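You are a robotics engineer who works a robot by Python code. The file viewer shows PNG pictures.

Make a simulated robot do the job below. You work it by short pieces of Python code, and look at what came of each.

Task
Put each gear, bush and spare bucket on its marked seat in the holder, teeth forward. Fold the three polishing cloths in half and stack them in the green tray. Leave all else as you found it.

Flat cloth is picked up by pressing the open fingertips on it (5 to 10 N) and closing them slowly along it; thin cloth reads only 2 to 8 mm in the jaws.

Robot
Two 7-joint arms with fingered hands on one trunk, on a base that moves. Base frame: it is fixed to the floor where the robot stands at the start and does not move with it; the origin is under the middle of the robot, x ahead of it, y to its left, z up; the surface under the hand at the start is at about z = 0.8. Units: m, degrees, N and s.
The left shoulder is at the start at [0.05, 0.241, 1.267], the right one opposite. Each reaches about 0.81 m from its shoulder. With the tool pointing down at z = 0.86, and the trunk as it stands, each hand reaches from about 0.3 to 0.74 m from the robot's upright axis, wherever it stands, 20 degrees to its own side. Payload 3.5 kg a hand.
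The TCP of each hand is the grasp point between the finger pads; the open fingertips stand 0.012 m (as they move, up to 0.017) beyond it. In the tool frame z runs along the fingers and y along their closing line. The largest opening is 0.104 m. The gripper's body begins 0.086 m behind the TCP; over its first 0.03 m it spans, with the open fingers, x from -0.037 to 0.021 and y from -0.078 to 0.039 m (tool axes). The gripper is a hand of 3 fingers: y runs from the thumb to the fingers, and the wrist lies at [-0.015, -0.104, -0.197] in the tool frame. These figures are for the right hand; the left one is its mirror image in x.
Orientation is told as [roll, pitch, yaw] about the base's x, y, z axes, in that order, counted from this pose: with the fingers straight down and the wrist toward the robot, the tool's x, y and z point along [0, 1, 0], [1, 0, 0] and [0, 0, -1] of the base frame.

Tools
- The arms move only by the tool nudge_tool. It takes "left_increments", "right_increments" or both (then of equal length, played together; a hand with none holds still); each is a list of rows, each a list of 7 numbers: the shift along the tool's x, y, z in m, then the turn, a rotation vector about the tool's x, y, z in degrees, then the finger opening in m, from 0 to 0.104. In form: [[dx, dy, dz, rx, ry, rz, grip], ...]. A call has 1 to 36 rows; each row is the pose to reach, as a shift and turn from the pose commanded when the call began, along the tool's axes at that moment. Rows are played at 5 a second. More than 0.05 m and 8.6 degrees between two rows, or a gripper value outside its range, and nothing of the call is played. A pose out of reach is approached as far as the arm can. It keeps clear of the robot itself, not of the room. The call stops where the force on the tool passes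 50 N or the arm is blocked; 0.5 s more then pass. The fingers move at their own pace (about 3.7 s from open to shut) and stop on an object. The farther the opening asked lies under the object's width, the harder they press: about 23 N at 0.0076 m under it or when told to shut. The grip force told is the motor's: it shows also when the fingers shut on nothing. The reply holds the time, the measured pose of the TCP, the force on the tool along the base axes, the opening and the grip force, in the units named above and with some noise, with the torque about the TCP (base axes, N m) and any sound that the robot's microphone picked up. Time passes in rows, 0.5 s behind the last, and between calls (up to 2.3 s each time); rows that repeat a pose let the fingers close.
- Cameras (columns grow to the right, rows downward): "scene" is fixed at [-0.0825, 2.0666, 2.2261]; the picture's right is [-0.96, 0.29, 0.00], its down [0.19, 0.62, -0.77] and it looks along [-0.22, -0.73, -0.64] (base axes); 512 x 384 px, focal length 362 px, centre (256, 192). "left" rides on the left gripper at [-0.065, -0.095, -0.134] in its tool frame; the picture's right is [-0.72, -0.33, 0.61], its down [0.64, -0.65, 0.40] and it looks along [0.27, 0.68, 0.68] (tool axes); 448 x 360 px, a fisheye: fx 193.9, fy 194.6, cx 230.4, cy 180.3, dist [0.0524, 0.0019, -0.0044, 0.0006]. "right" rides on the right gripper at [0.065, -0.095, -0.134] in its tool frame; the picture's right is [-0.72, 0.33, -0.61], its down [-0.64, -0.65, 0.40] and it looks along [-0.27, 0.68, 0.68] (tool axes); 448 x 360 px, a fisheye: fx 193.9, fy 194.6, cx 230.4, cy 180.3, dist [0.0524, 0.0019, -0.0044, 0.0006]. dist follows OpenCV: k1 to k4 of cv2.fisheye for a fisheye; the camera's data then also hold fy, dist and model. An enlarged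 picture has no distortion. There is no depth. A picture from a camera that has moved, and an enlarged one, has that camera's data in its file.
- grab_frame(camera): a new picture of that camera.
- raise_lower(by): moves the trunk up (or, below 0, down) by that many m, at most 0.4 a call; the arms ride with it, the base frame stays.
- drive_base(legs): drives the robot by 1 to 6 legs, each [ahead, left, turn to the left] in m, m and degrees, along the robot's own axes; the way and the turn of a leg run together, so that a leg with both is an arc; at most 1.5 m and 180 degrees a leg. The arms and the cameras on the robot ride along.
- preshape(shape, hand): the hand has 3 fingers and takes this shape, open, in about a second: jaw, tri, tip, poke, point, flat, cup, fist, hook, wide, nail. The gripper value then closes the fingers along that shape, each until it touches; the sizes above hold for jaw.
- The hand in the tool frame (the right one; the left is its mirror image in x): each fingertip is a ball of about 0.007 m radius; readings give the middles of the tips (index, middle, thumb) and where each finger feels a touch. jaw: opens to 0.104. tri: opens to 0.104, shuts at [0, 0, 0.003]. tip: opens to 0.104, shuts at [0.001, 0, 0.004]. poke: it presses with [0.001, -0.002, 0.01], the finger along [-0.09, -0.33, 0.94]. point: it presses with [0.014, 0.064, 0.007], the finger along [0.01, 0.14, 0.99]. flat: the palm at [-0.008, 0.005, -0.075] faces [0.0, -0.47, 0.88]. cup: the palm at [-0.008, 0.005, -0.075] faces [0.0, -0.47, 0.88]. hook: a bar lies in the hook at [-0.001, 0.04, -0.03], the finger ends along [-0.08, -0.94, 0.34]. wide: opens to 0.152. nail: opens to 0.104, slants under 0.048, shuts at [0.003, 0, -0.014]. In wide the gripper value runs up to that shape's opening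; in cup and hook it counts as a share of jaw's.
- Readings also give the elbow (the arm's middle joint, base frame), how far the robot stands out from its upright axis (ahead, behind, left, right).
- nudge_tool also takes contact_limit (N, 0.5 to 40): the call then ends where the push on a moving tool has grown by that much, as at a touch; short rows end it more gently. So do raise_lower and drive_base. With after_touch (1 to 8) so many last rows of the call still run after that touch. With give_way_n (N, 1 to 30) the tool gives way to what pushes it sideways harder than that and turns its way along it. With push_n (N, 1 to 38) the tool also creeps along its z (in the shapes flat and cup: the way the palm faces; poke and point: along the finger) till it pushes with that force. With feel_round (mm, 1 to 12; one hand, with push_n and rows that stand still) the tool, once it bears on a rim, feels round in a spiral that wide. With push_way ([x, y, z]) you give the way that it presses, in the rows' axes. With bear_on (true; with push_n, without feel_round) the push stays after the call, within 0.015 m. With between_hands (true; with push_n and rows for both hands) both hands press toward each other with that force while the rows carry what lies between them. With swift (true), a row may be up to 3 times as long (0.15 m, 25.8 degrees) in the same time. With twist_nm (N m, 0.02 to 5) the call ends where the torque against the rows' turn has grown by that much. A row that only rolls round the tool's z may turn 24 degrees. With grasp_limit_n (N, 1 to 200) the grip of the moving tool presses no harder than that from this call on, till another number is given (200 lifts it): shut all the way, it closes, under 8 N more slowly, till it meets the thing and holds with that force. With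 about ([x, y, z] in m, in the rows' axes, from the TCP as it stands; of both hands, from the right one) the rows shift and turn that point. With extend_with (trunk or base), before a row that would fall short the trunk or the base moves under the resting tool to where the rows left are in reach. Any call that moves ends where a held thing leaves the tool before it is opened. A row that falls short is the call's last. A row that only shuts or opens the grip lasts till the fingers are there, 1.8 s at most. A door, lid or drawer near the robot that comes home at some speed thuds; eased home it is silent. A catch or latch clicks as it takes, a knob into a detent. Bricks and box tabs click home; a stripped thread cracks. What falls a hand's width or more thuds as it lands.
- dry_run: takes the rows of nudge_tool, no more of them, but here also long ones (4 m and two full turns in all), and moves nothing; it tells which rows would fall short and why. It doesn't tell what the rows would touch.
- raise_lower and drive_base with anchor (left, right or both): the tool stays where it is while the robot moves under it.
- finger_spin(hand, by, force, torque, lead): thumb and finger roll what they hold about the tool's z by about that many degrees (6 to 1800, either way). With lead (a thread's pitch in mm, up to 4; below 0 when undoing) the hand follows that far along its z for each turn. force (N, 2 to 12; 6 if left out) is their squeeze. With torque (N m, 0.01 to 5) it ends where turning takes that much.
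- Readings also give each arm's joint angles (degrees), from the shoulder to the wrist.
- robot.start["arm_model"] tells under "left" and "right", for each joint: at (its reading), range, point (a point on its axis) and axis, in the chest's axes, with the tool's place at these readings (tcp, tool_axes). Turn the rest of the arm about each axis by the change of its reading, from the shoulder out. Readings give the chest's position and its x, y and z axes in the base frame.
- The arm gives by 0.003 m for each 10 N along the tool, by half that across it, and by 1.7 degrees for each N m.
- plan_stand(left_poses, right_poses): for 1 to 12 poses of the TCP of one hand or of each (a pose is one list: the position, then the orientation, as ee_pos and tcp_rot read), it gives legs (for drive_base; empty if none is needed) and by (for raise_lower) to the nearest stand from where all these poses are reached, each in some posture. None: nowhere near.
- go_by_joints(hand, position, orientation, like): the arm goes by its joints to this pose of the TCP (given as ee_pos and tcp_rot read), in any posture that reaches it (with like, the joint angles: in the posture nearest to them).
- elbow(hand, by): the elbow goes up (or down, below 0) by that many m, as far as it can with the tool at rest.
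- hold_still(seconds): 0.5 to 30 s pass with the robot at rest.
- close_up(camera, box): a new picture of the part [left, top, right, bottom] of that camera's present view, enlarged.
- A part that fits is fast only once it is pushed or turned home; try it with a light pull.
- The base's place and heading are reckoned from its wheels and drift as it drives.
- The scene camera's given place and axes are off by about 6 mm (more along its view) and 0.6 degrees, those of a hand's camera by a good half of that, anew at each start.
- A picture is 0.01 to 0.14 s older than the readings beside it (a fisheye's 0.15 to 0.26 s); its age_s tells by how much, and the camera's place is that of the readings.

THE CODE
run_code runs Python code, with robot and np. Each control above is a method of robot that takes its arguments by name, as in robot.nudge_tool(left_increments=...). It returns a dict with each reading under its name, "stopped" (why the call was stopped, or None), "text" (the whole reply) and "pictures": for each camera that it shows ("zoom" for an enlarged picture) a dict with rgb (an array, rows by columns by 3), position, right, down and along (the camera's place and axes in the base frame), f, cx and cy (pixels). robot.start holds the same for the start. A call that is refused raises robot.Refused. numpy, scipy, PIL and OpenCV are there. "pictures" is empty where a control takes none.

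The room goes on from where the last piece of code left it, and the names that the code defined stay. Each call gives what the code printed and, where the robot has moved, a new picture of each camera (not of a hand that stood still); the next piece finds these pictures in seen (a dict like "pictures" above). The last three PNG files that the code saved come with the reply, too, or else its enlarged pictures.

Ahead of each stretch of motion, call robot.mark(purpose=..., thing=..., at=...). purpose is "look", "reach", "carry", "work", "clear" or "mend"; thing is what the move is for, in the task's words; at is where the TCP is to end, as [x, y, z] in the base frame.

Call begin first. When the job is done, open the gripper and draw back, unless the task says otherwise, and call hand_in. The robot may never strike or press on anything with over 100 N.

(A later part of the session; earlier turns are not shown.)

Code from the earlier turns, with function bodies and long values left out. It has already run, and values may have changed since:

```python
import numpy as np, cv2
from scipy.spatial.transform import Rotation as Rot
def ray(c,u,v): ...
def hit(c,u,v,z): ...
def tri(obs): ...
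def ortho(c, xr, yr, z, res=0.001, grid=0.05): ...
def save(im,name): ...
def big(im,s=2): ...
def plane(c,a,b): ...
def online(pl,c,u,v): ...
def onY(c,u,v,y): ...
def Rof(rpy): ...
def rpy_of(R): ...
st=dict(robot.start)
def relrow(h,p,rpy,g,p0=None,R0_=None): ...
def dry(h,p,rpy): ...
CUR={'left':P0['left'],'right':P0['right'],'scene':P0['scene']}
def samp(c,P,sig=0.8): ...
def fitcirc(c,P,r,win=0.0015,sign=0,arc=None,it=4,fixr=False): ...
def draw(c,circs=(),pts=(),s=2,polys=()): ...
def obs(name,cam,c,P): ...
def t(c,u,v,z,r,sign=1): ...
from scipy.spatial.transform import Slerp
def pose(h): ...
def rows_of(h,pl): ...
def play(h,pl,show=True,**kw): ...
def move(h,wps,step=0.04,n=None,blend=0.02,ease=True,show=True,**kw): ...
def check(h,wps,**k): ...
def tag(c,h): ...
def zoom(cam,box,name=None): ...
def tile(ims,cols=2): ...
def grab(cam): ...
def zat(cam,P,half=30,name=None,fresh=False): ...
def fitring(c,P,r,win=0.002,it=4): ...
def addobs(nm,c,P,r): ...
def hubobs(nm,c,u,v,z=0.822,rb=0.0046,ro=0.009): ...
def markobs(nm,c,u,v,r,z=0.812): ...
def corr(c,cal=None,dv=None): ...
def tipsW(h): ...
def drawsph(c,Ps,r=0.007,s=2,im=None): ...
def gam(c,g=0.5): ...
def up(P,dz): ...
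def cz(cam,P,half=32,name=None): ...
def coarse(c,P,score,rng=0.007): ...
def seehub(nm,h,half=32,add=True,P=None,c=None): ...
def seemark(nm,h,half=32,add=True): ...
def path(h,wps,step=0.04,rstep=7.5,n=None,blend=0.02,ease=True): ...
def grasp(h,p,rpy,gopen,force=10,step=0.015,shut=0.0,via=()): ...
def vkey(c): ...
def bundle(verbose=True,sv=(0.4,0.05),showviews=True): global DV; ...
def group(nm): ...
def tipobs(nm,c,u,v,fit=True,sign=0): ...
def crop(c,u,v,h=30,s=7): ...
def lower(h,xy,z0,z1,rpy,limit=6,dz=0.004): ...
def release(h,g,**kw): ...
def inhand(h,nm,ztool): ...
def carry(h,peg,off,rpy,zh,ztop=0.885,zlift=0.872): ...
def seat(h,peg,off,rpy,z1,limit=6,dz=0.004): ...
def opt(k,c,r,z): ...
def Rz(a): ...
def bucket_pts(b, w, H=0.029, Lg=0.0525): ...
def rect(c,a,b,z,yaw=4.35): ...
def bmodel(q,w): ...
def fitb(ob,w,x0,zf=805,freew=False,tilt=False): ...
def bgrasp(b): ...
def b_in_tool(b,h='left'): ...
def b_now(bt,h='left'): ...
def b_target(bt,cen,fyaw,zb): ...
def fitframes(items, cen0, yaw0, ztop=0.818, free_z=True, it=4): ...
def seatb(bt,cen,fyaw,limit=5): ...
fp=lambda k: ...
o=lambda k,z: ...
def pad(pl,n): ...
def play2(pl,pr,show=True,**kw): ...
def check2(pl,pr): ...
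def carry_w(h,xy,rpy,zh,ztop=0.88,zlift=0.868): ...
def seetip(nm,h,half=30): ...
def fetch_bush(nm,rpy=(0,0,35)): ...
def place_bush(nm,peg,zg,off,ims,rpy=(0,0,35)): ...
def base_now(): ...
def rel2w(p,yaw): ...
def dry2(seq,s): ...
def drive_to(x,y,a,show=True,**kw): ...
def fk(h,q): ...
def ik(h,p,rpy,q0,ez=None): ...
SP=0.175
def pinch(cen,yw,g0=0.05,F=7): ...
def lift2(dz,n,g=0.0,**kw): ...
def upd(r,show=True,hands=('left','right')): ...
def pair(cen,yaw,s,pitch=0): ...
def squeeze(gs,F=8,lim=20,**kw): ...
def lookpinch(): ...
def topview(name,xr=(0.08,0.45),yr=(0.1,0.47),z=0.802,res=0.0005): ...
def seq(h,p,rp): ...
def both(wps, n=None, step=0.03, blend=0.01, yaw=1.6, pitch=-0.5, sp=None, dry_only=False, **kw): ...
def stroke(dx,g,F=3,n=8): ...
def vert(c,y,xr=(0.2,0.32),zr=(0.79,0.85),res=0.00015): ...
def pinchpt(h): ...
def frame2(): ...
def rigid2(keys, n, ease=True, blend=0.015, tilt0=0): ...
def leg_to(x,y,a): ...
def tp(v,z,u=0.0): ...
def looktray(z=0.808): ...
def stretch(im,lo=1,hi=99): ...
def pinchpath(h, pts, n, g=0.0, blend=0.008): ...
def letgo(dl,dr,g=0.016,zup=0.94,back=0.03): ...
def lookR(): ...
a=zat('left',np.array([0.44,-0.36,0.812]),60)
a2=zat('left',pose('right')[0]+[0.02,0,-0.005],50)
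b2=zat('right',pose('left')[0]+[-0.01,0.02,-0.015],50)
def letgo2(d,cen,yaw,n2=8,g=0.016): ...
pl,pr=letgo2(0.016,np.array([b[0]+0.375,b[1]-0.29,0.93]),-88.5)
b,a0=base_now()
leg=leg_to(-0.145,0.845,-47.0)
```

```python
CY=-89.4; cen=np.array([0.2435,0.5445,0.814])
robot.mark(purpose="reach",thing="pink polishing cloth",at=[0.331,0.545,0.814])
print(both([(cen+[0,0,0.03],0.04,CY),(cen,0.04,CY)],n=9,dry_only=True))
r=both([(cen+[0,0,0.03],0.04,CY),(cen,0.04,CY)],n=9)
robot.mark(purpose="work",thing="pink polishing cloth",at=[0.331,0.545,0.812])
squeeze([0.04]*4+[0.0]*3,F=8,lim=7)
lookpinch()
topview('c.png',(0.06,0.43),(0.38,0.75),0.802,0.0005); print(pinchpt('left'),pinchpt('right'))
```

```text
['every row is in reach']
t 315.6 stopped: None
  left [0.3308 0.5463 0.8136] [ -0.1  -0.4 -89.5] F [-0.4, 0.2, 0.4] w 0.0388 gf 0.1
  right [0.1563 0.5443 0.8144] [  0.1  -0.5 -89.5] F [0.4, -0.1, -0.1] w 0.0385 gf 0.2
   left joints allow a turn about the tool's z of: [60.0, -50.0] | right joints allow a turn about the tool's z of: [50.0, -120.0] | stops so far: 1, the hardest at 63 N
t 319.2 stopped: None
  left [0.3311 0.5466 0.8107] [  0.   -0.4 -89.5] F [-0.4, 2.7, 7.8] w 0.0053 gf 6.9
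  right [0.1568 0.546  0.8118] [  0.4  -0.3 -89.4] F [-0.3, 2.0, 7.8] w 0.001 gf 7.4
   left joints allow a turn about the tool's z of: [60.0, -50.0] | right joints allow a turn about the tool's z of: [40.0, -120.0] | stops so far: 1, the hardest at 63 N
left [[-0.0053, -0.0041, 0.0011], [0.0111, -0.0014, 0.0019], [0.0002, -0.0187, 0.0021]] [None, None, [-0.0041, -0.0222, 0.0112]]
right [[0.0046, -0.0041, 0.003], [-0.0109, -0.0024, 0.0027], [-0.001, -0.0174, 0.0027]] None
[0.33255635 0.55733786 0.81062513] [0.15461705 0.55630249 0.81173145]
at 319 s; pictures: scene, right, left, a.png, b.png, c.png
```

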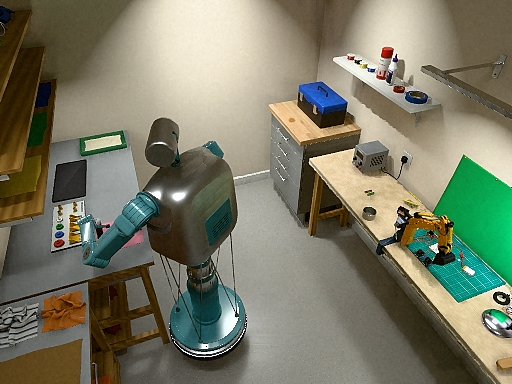

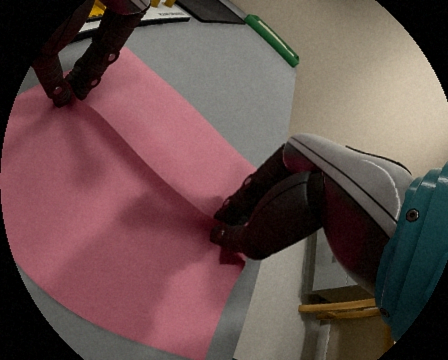

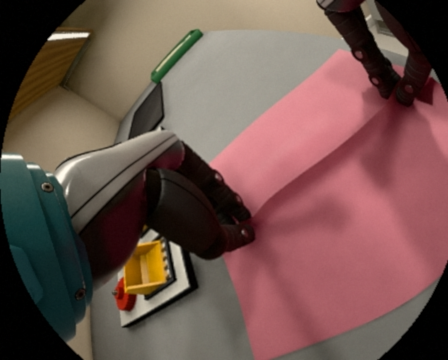

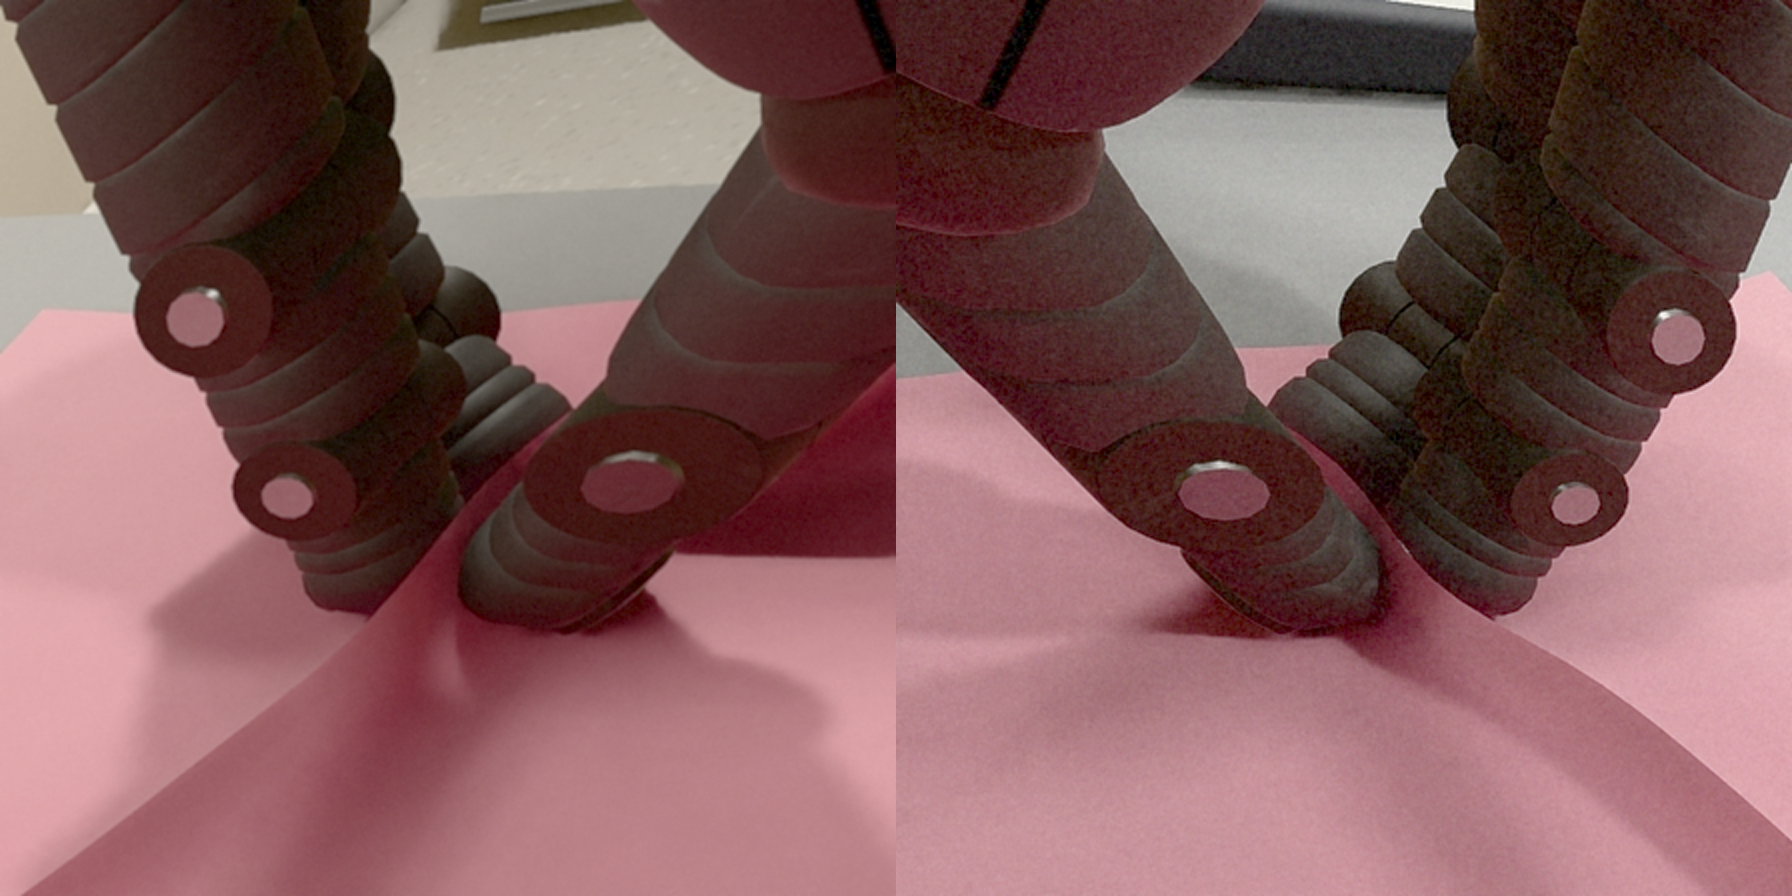

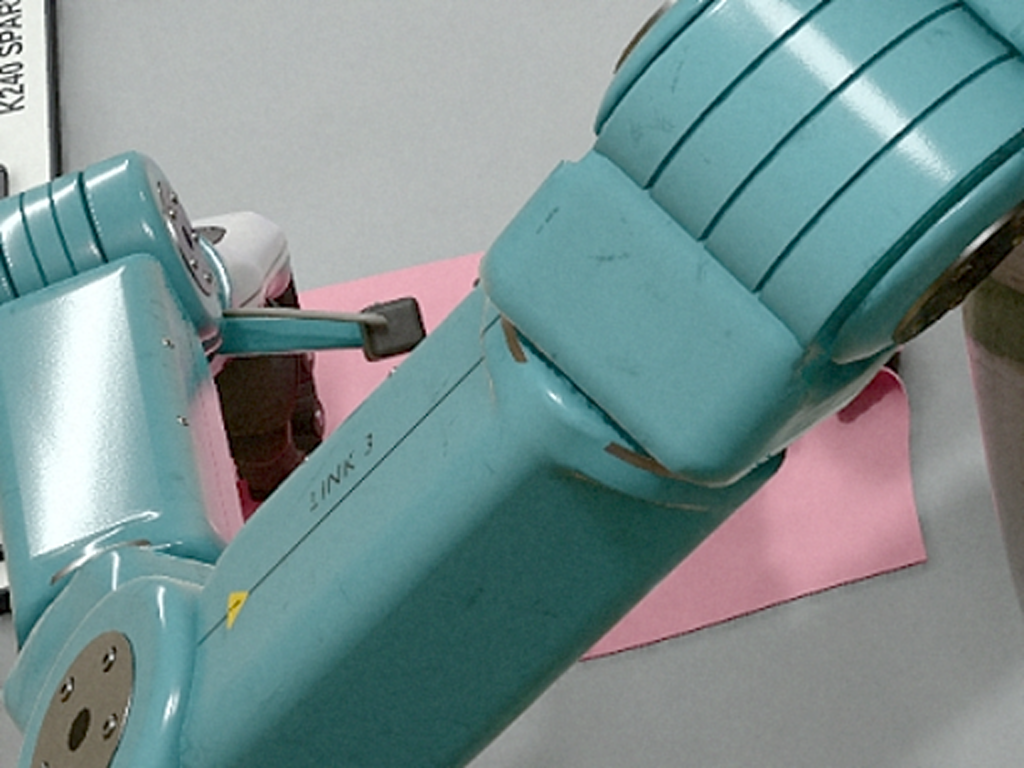

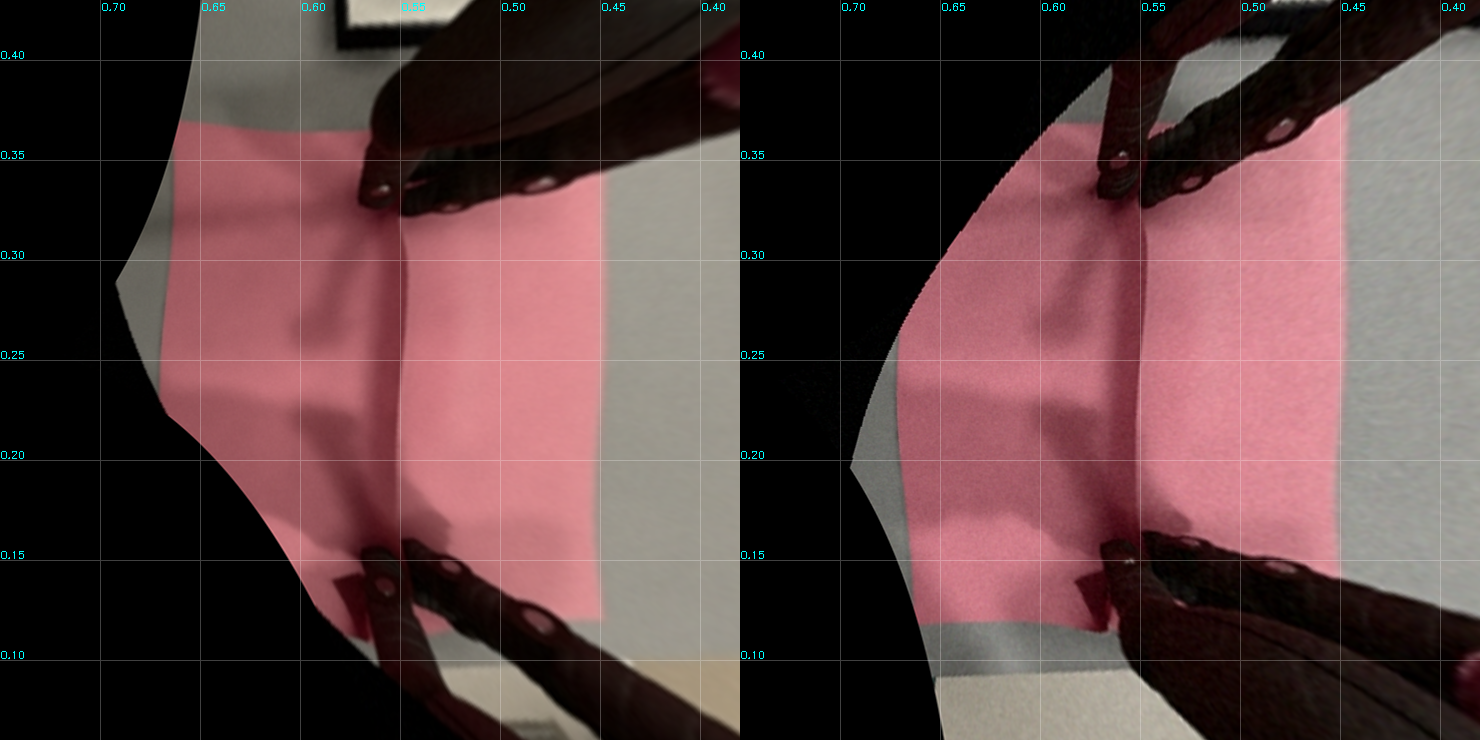

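```python
robot.mark(purpose="carry",thing="pink polishing cloth",at=[0.331,0.546,0.85])
r=lift2(0.036,6,grasp_limit_n=10)
lookpinch()
```

```text
t 320.7 stopped: None
  left [0.3312 0.5464 0.843 ] [  0.   -0.5 -89.5] F [0.3, -0.4, -0.8] w 0.0014 gf 10.5
  right [0.1565 0.5443 0.8441] [  0.2  -0.6 -89.5] F [-0.3, -0.5, -1.5] w 0.0 gf 10.5
   left joints allow a turn about the tool's z of: [70.0, -50.0] | right joints allow a turn about the tool's z of: [60.0, -120.0] | stops so far: 1, the hardest at 63 N
at 321 s; pictures: scene, right, left, a.png, b.png
```

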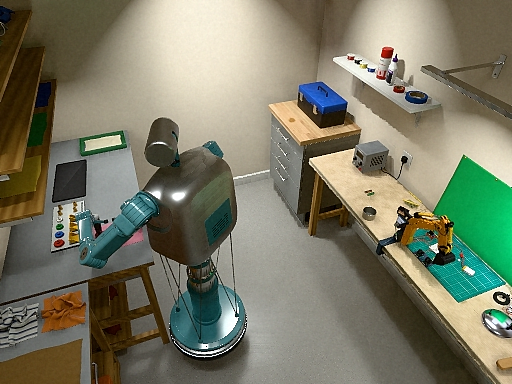

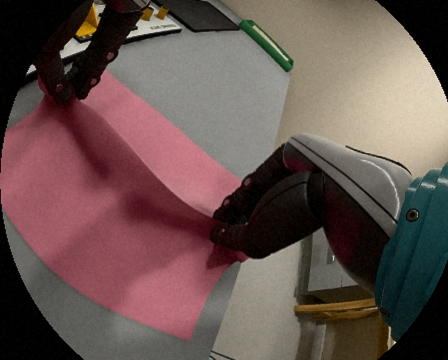

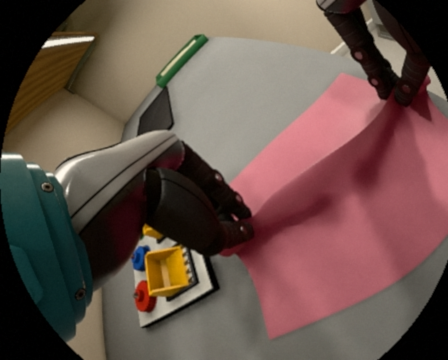

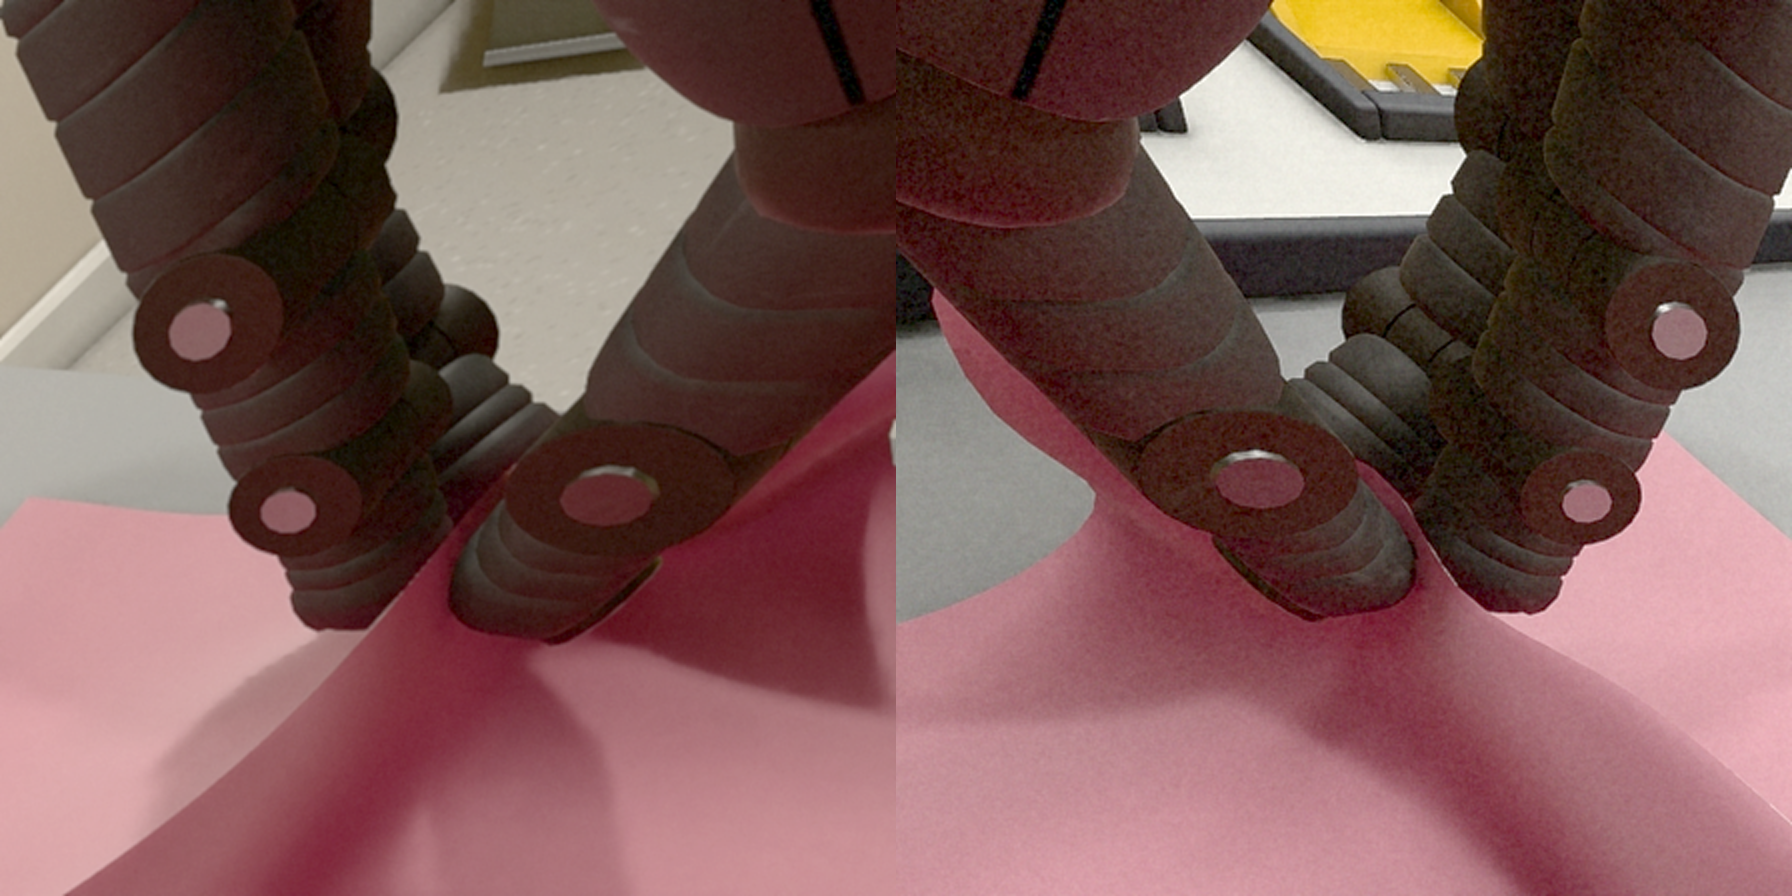

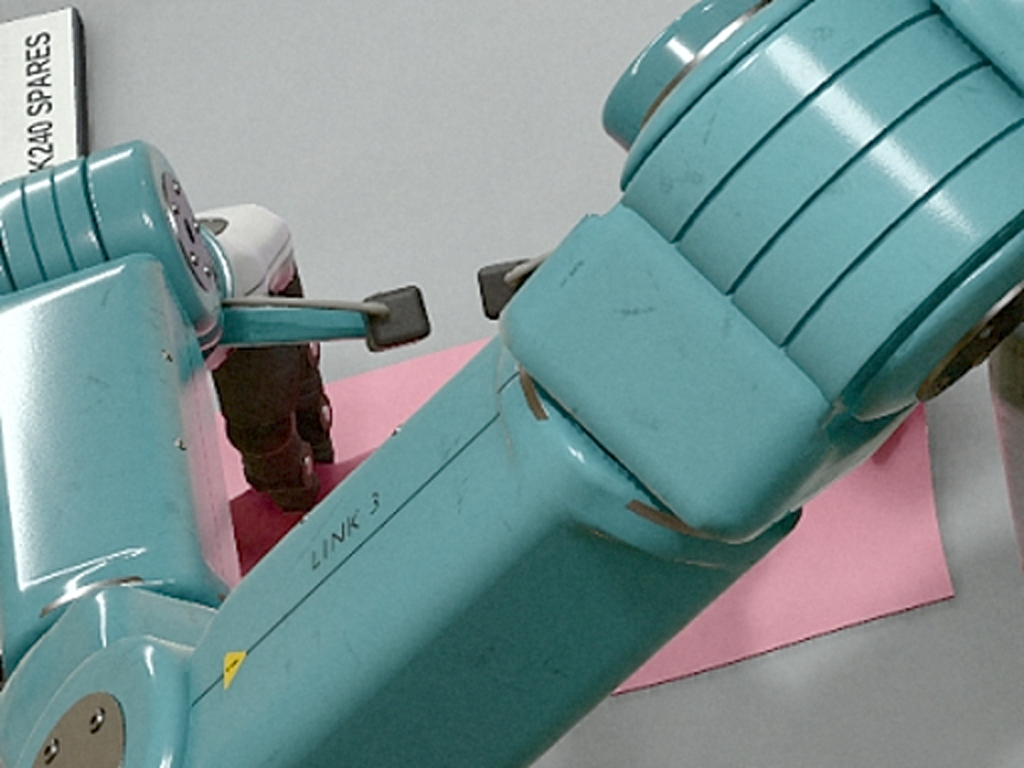

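```python
robot.mark(purpose="carry",thing="pink polishing cloth",at=[0.282,0.525,0.985])
c0,y0=frame2(); b,a0=base_now(); print(c0,y0)
crel=b+Rz(a0+47.3)@np.array([0.338,-0.295,0.985])
pl,pr=rigid2([(np.r_[c0[:2],0.93],y0,0,0.0),(crel,-89+(a0+47.3),0,0.0)],14,blend=0.025)
print(check2(pl,pr))
r=play2(pl,pr); print(st['right_elbow'],frame2())
grab('scene');grab('left');grab('right')
save(tile([big(gam(CUR['left'],0.8)['rgb']),big(gam(CUR['right'],0.8)['rgb'])]),'b.png')
```

```text
[0.24352929 0.55488459 0.84345578] -89.4512655193153
['every row is in reach']
t 324.0 stopped: None
  left [0.2813 0.5246 0.9844] [  0.1  -0.5 -90.9] F [-0.1, -0.4, -0.1] w 0.0014 gf 10.9
  right [0.1074 0.5274 0.9851] [ -0.2  -0.5 -90.7] F [-0.1, -0.1, -0.5] w 0.0 gf 10.2
   left joints allow a turn about the tool's z of: [120.0, -50.0] | right joints allow a turn about the tool's z of: [30.0, -110.0] | stops so far: 1, the hardest at 63 N
[-0.083, 0.422, 1.226] (array([0.19424529, 0.53553747, 0.98467009]), np.float64(-91.05860912774324))
at 324 s; pictures: scene, right, left, b.png
```

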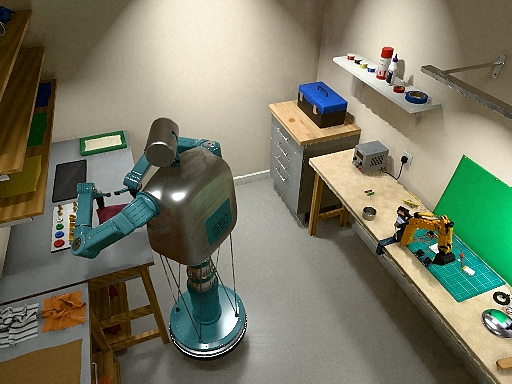

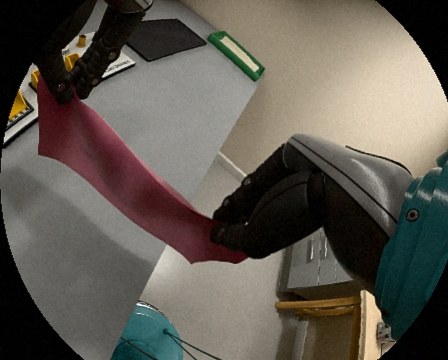

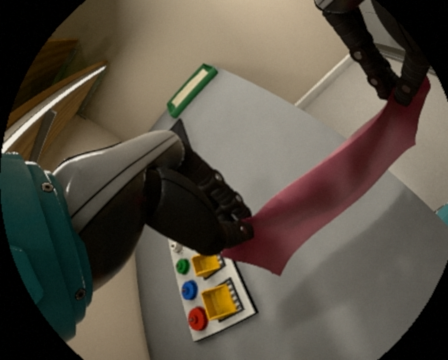

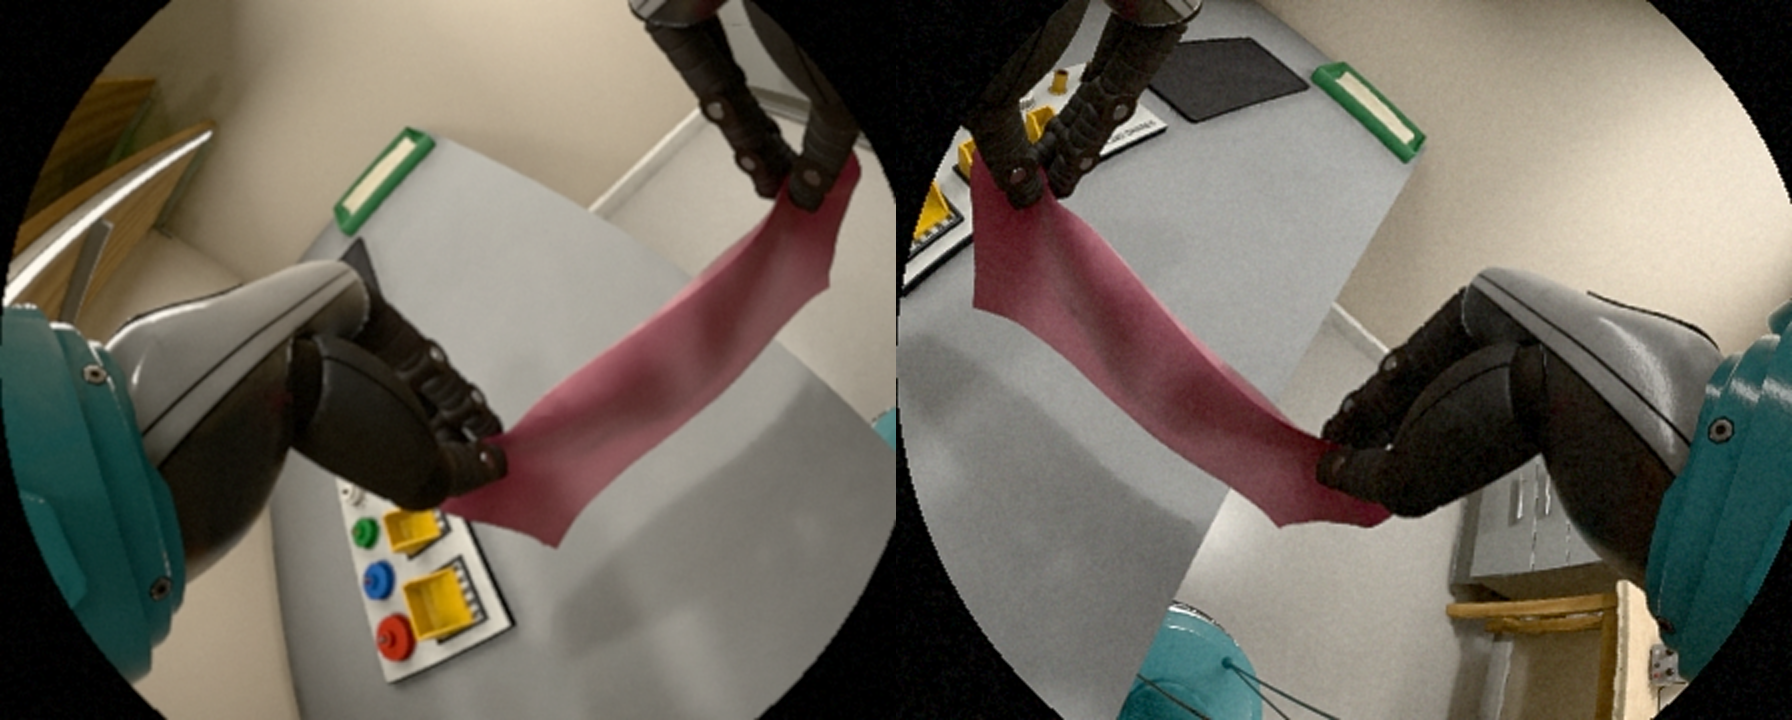

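```python
robot.mark(purpose="carry",thing="pink polishing cloth",at=[0.41,-0.31,0.985])
r=upd(robot.drive_base(legs=[leg_to(-0.02,-0.006,-47.3)]))
print(base_now(),frame2(),st['right_elbow'])
grab('scene');grab('left');grab('right')
save(tile([big(gam(CUR['left'],0.8)['rgb']),big(gam(CUR['right'],0.8)['rgb'])]),'b.png')
c=zat('scene',np.array([0.32,-0.32,0.88]),36); save(big(gam(c,0.8)['rgb']),'c.png')
a=ortho(corr(CUR['left']),(0.13,0.52),(-0.54,-0.23),0.836,0.0005,0.02); b=ortho(corr(CUR['right']),(0.13,0.52),(-0.54,-0.23),0.836,0.0005,0.02)
save(np.hstack([gam({'rgb':a},0.7)['rgb'],gam({'rgb':b},0.7)['rgb']]),'a.png')
```

```text
t 328.9 stopped: None
  left [ 0.4023 -0.315   0.9843] [  0.1  -0.4 -90. ] F [0.1, -0.4, -0.4] w 0.0014 gf 9.9
  right [ 0.2283 -0.3148  0.985 ] [ -0.2  -0.4 -89.9] F [0.0, -0.5, 0.0] w 0.0 gf 9.8
   stops so far: 1, the hardest at 63 N
(array([-0.0188, -0.0047,  0.    ]), -48.4) (array([ 0.315054  , -0.30536396,  0.98458673]), np.float64(-90.2022035942011)) [0.04, -0.423, 1.226]
at 330 s; pictures: scene, right, left, b.png, c.png, a.png
```

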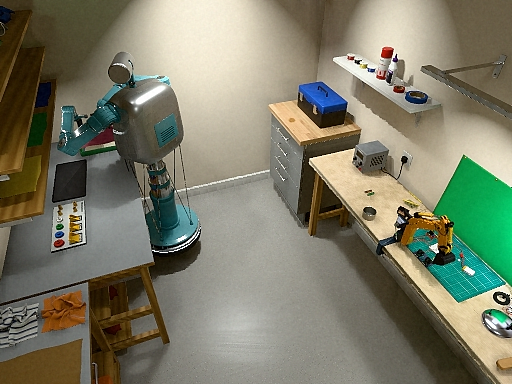

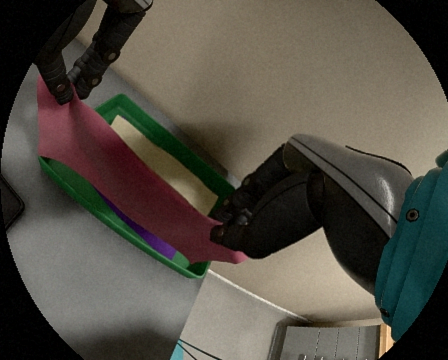

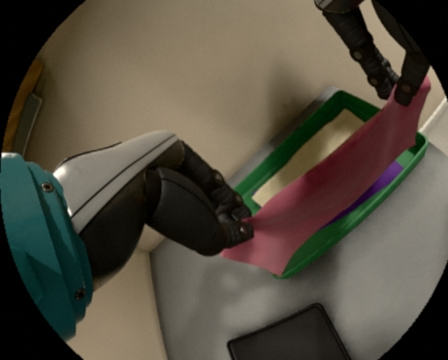

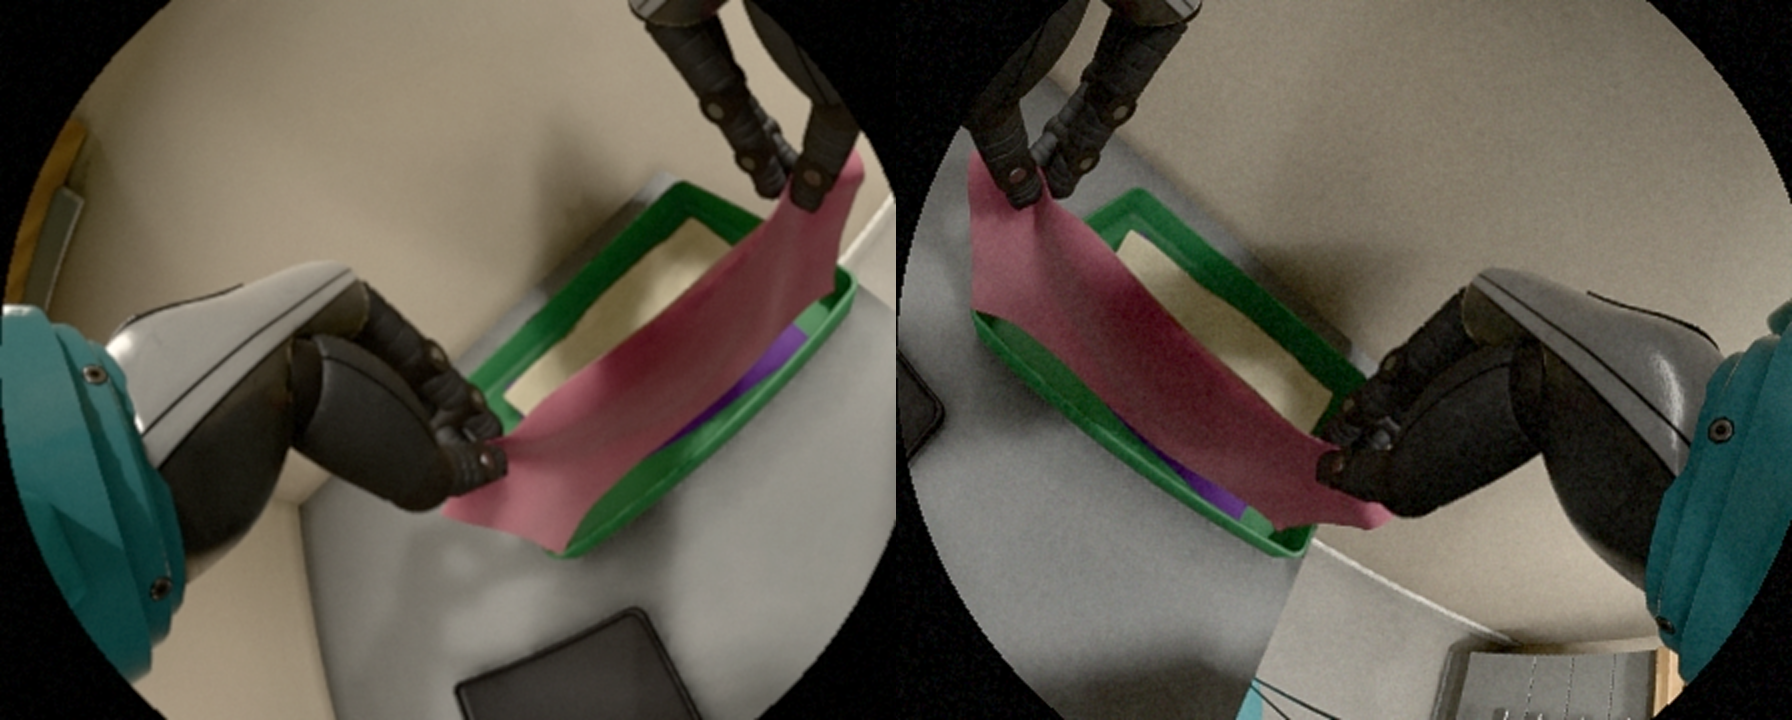

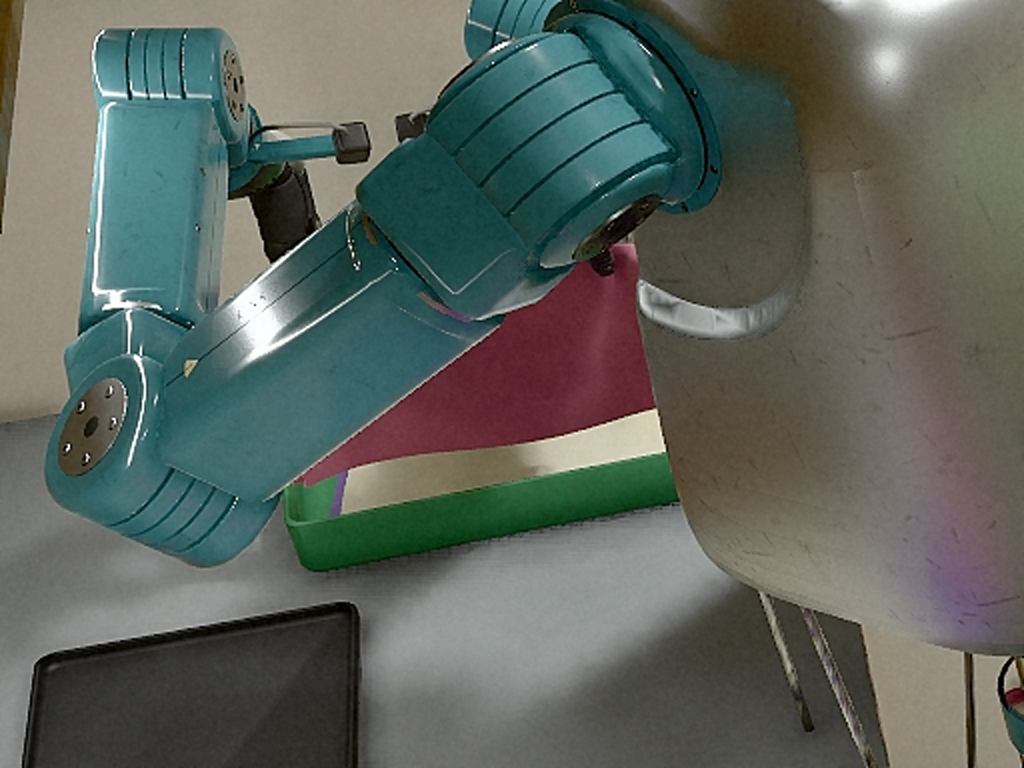

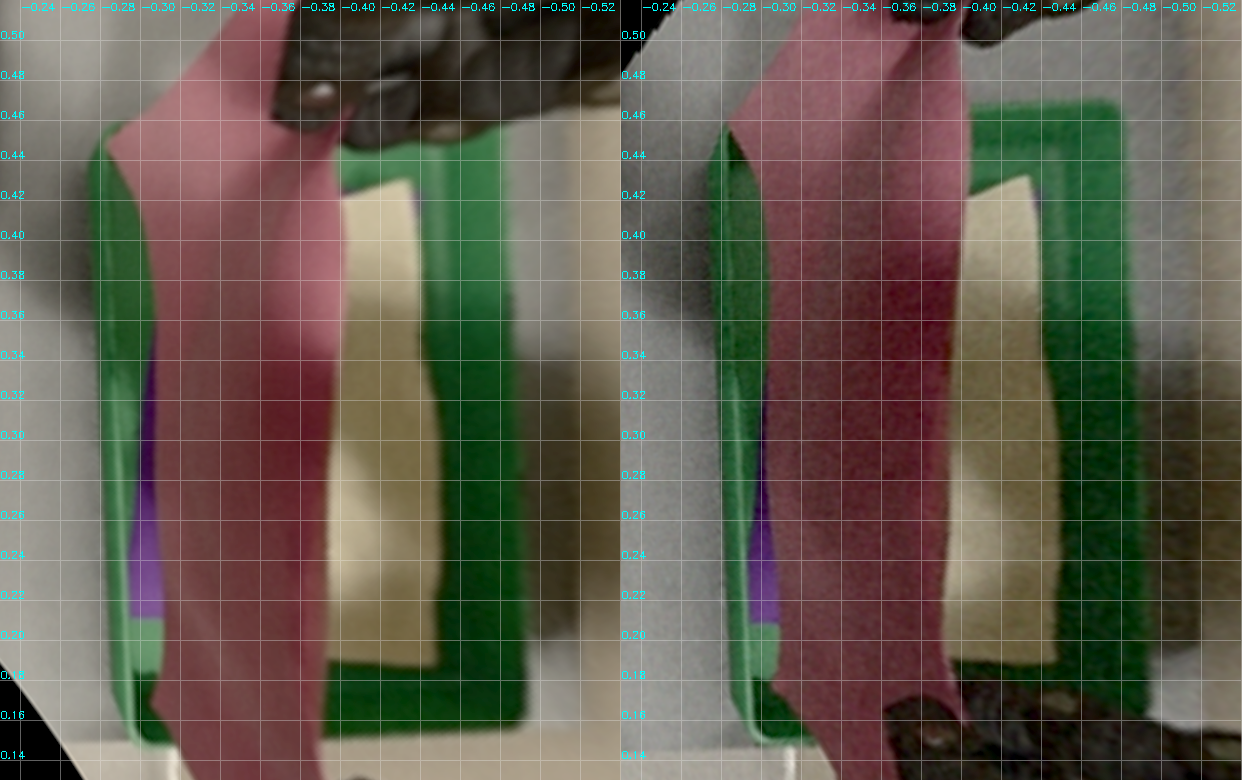

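```python
TRAY=np.array([0.3075,-0.386]); TYAW=2.9; LY=-89.5
robot.mark(purpose="carry",thing="pink polishing cloth",at=[0.398,-0.433,0.847])
X=0.3105
keys=[((X,-0.314,0.965),LY,0,0.0),((X,-0.316,0.943),LY,0,0.0),((X,-0.341,0.917),LY,0,0.0),((X,-0.388,0.879),LY,0,0.0),((X,-0.424,0.847),LY,0,0.0)]
pl,pr=rigid2(keys,24,blend=0.008)
ck=check2(pl,pr); print(ck)
if ck==['every row is in reach']:
    r=play2(pl,pr); print(frame2(),st['right_elbow'])
    looktray(0.82)
```

```text
['every row is in reach']
t 335.3 stopped: None
  left [ 0.3976 -0.4314  0.8475] [  0.2  -0.5 -89.6] F [-0.2, 0.1, 1.2] w 0.0014 gf 9.9
  right [ 0.2235 -0.4333  0.8481] [ -0.2  -0.5 -89.3] F [0.3, -0.5, 0.7] w 0.0 gf 10.0
   left joints allow a turn about the tool's z of: [30.0, -80.0] | right joints allow a turn about the tool's z of: [90.0, -190.0] | stops so far: 1, the hardest at 63 N
(array([ 0.31022044, -0.42281869,  0.84772092]), np.float64(-89.51330657540402)) [-0.007, -0.446, 1.18]
at 335 s; pictures: scene, right, left, b.png, c.png, a.png
```

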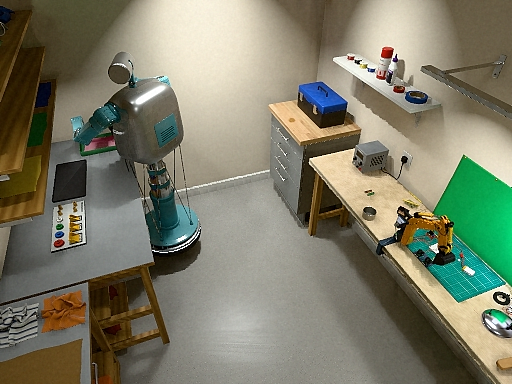

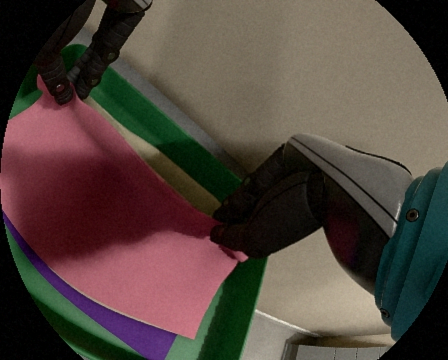

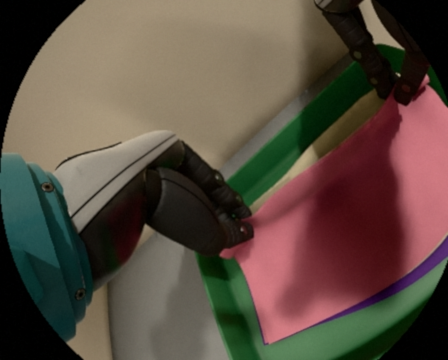

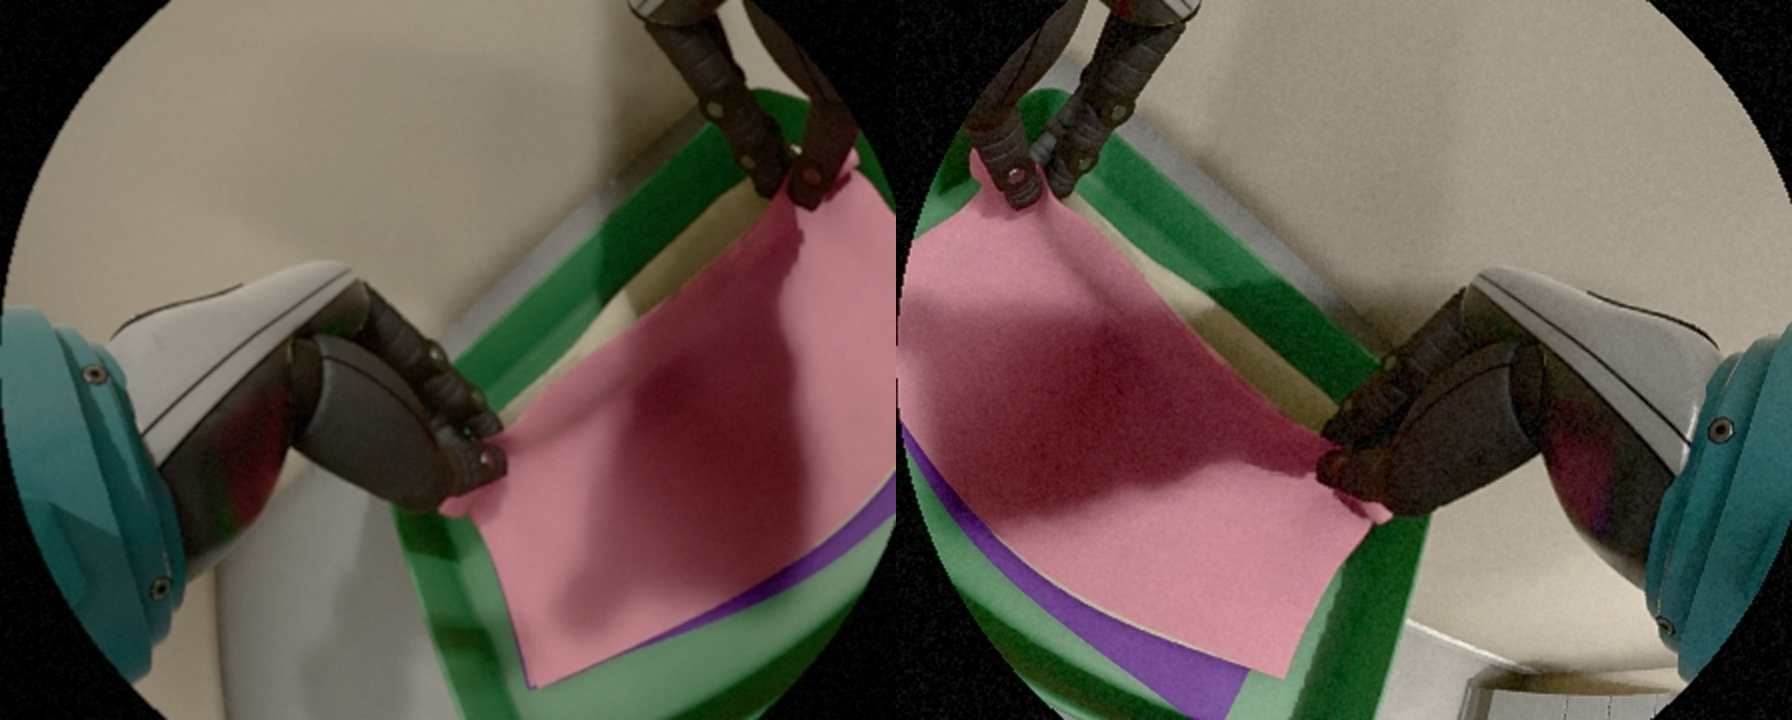

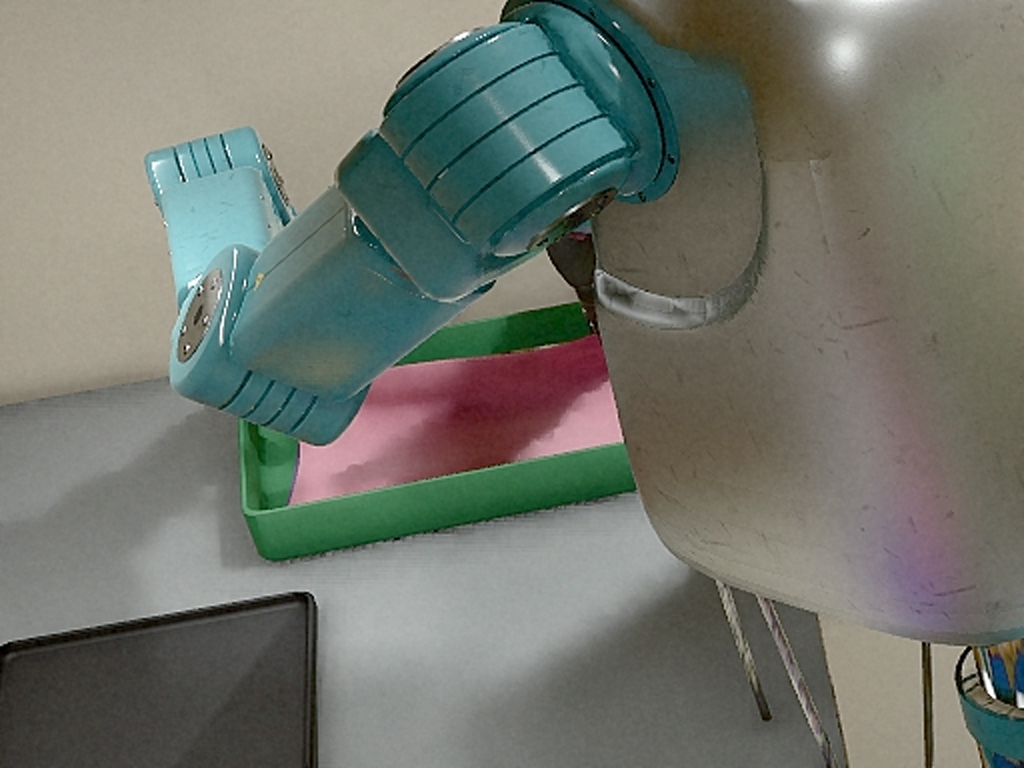

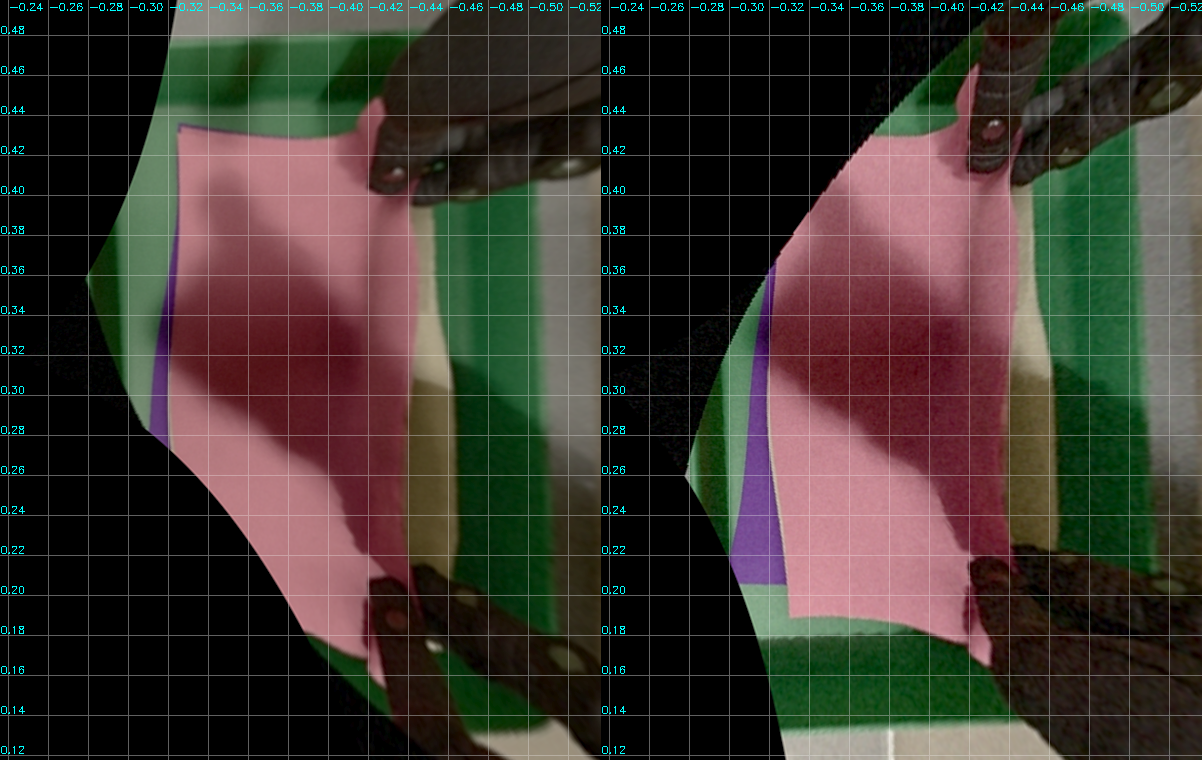

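```python
robot.mark(purpose="clear",thing="pink polishing cloth",at=[0.405,-0.30,0.98])
pl,pr=letgo2(0.016,np.array([0.318,-0.30,0.98]),-89.5)
ck=check2(pl,pr); print(ck)
r=play2(pl,pr); print(st['left_elbow'],st['right_elbow'])
looktray(0.822)
a=zat('left',np.r_[TRAY,0.82],75); b=zat('right',np.r_[TRAY,0.82],75)
save(tile([big(gam(a,0.8)['rgb']),big(gam(b,0.8)['rgb'])]),'b.png')
```

```text
['every row is in reach']
t 338.7 stopped: None
  left [ 0.405  -0.2998  0.9791] [ -0.1  -0.6 -89.4] F [-0.2, -0.9, 0.6] w 0.0392 gf 0.0
  right [ 0.2306 -0.3017  0.9799] [ -0.2  -0.5 -89.4] F [0.2, -1.2, -0.4] w 0.0357 gf 0.1
   left joints allow a turn about the tool's z of: [170.0, -50.0] | right joints allow a turn about the tool's z of: [30.0, -120.0] | stops so far: 1, the hardest at 63 N
[0.436, 0.073, 1.09] [0.053, -0.4131, 1.246]
at 339 s; pictures: scene, right, left, c.png, a.png, b.png
```

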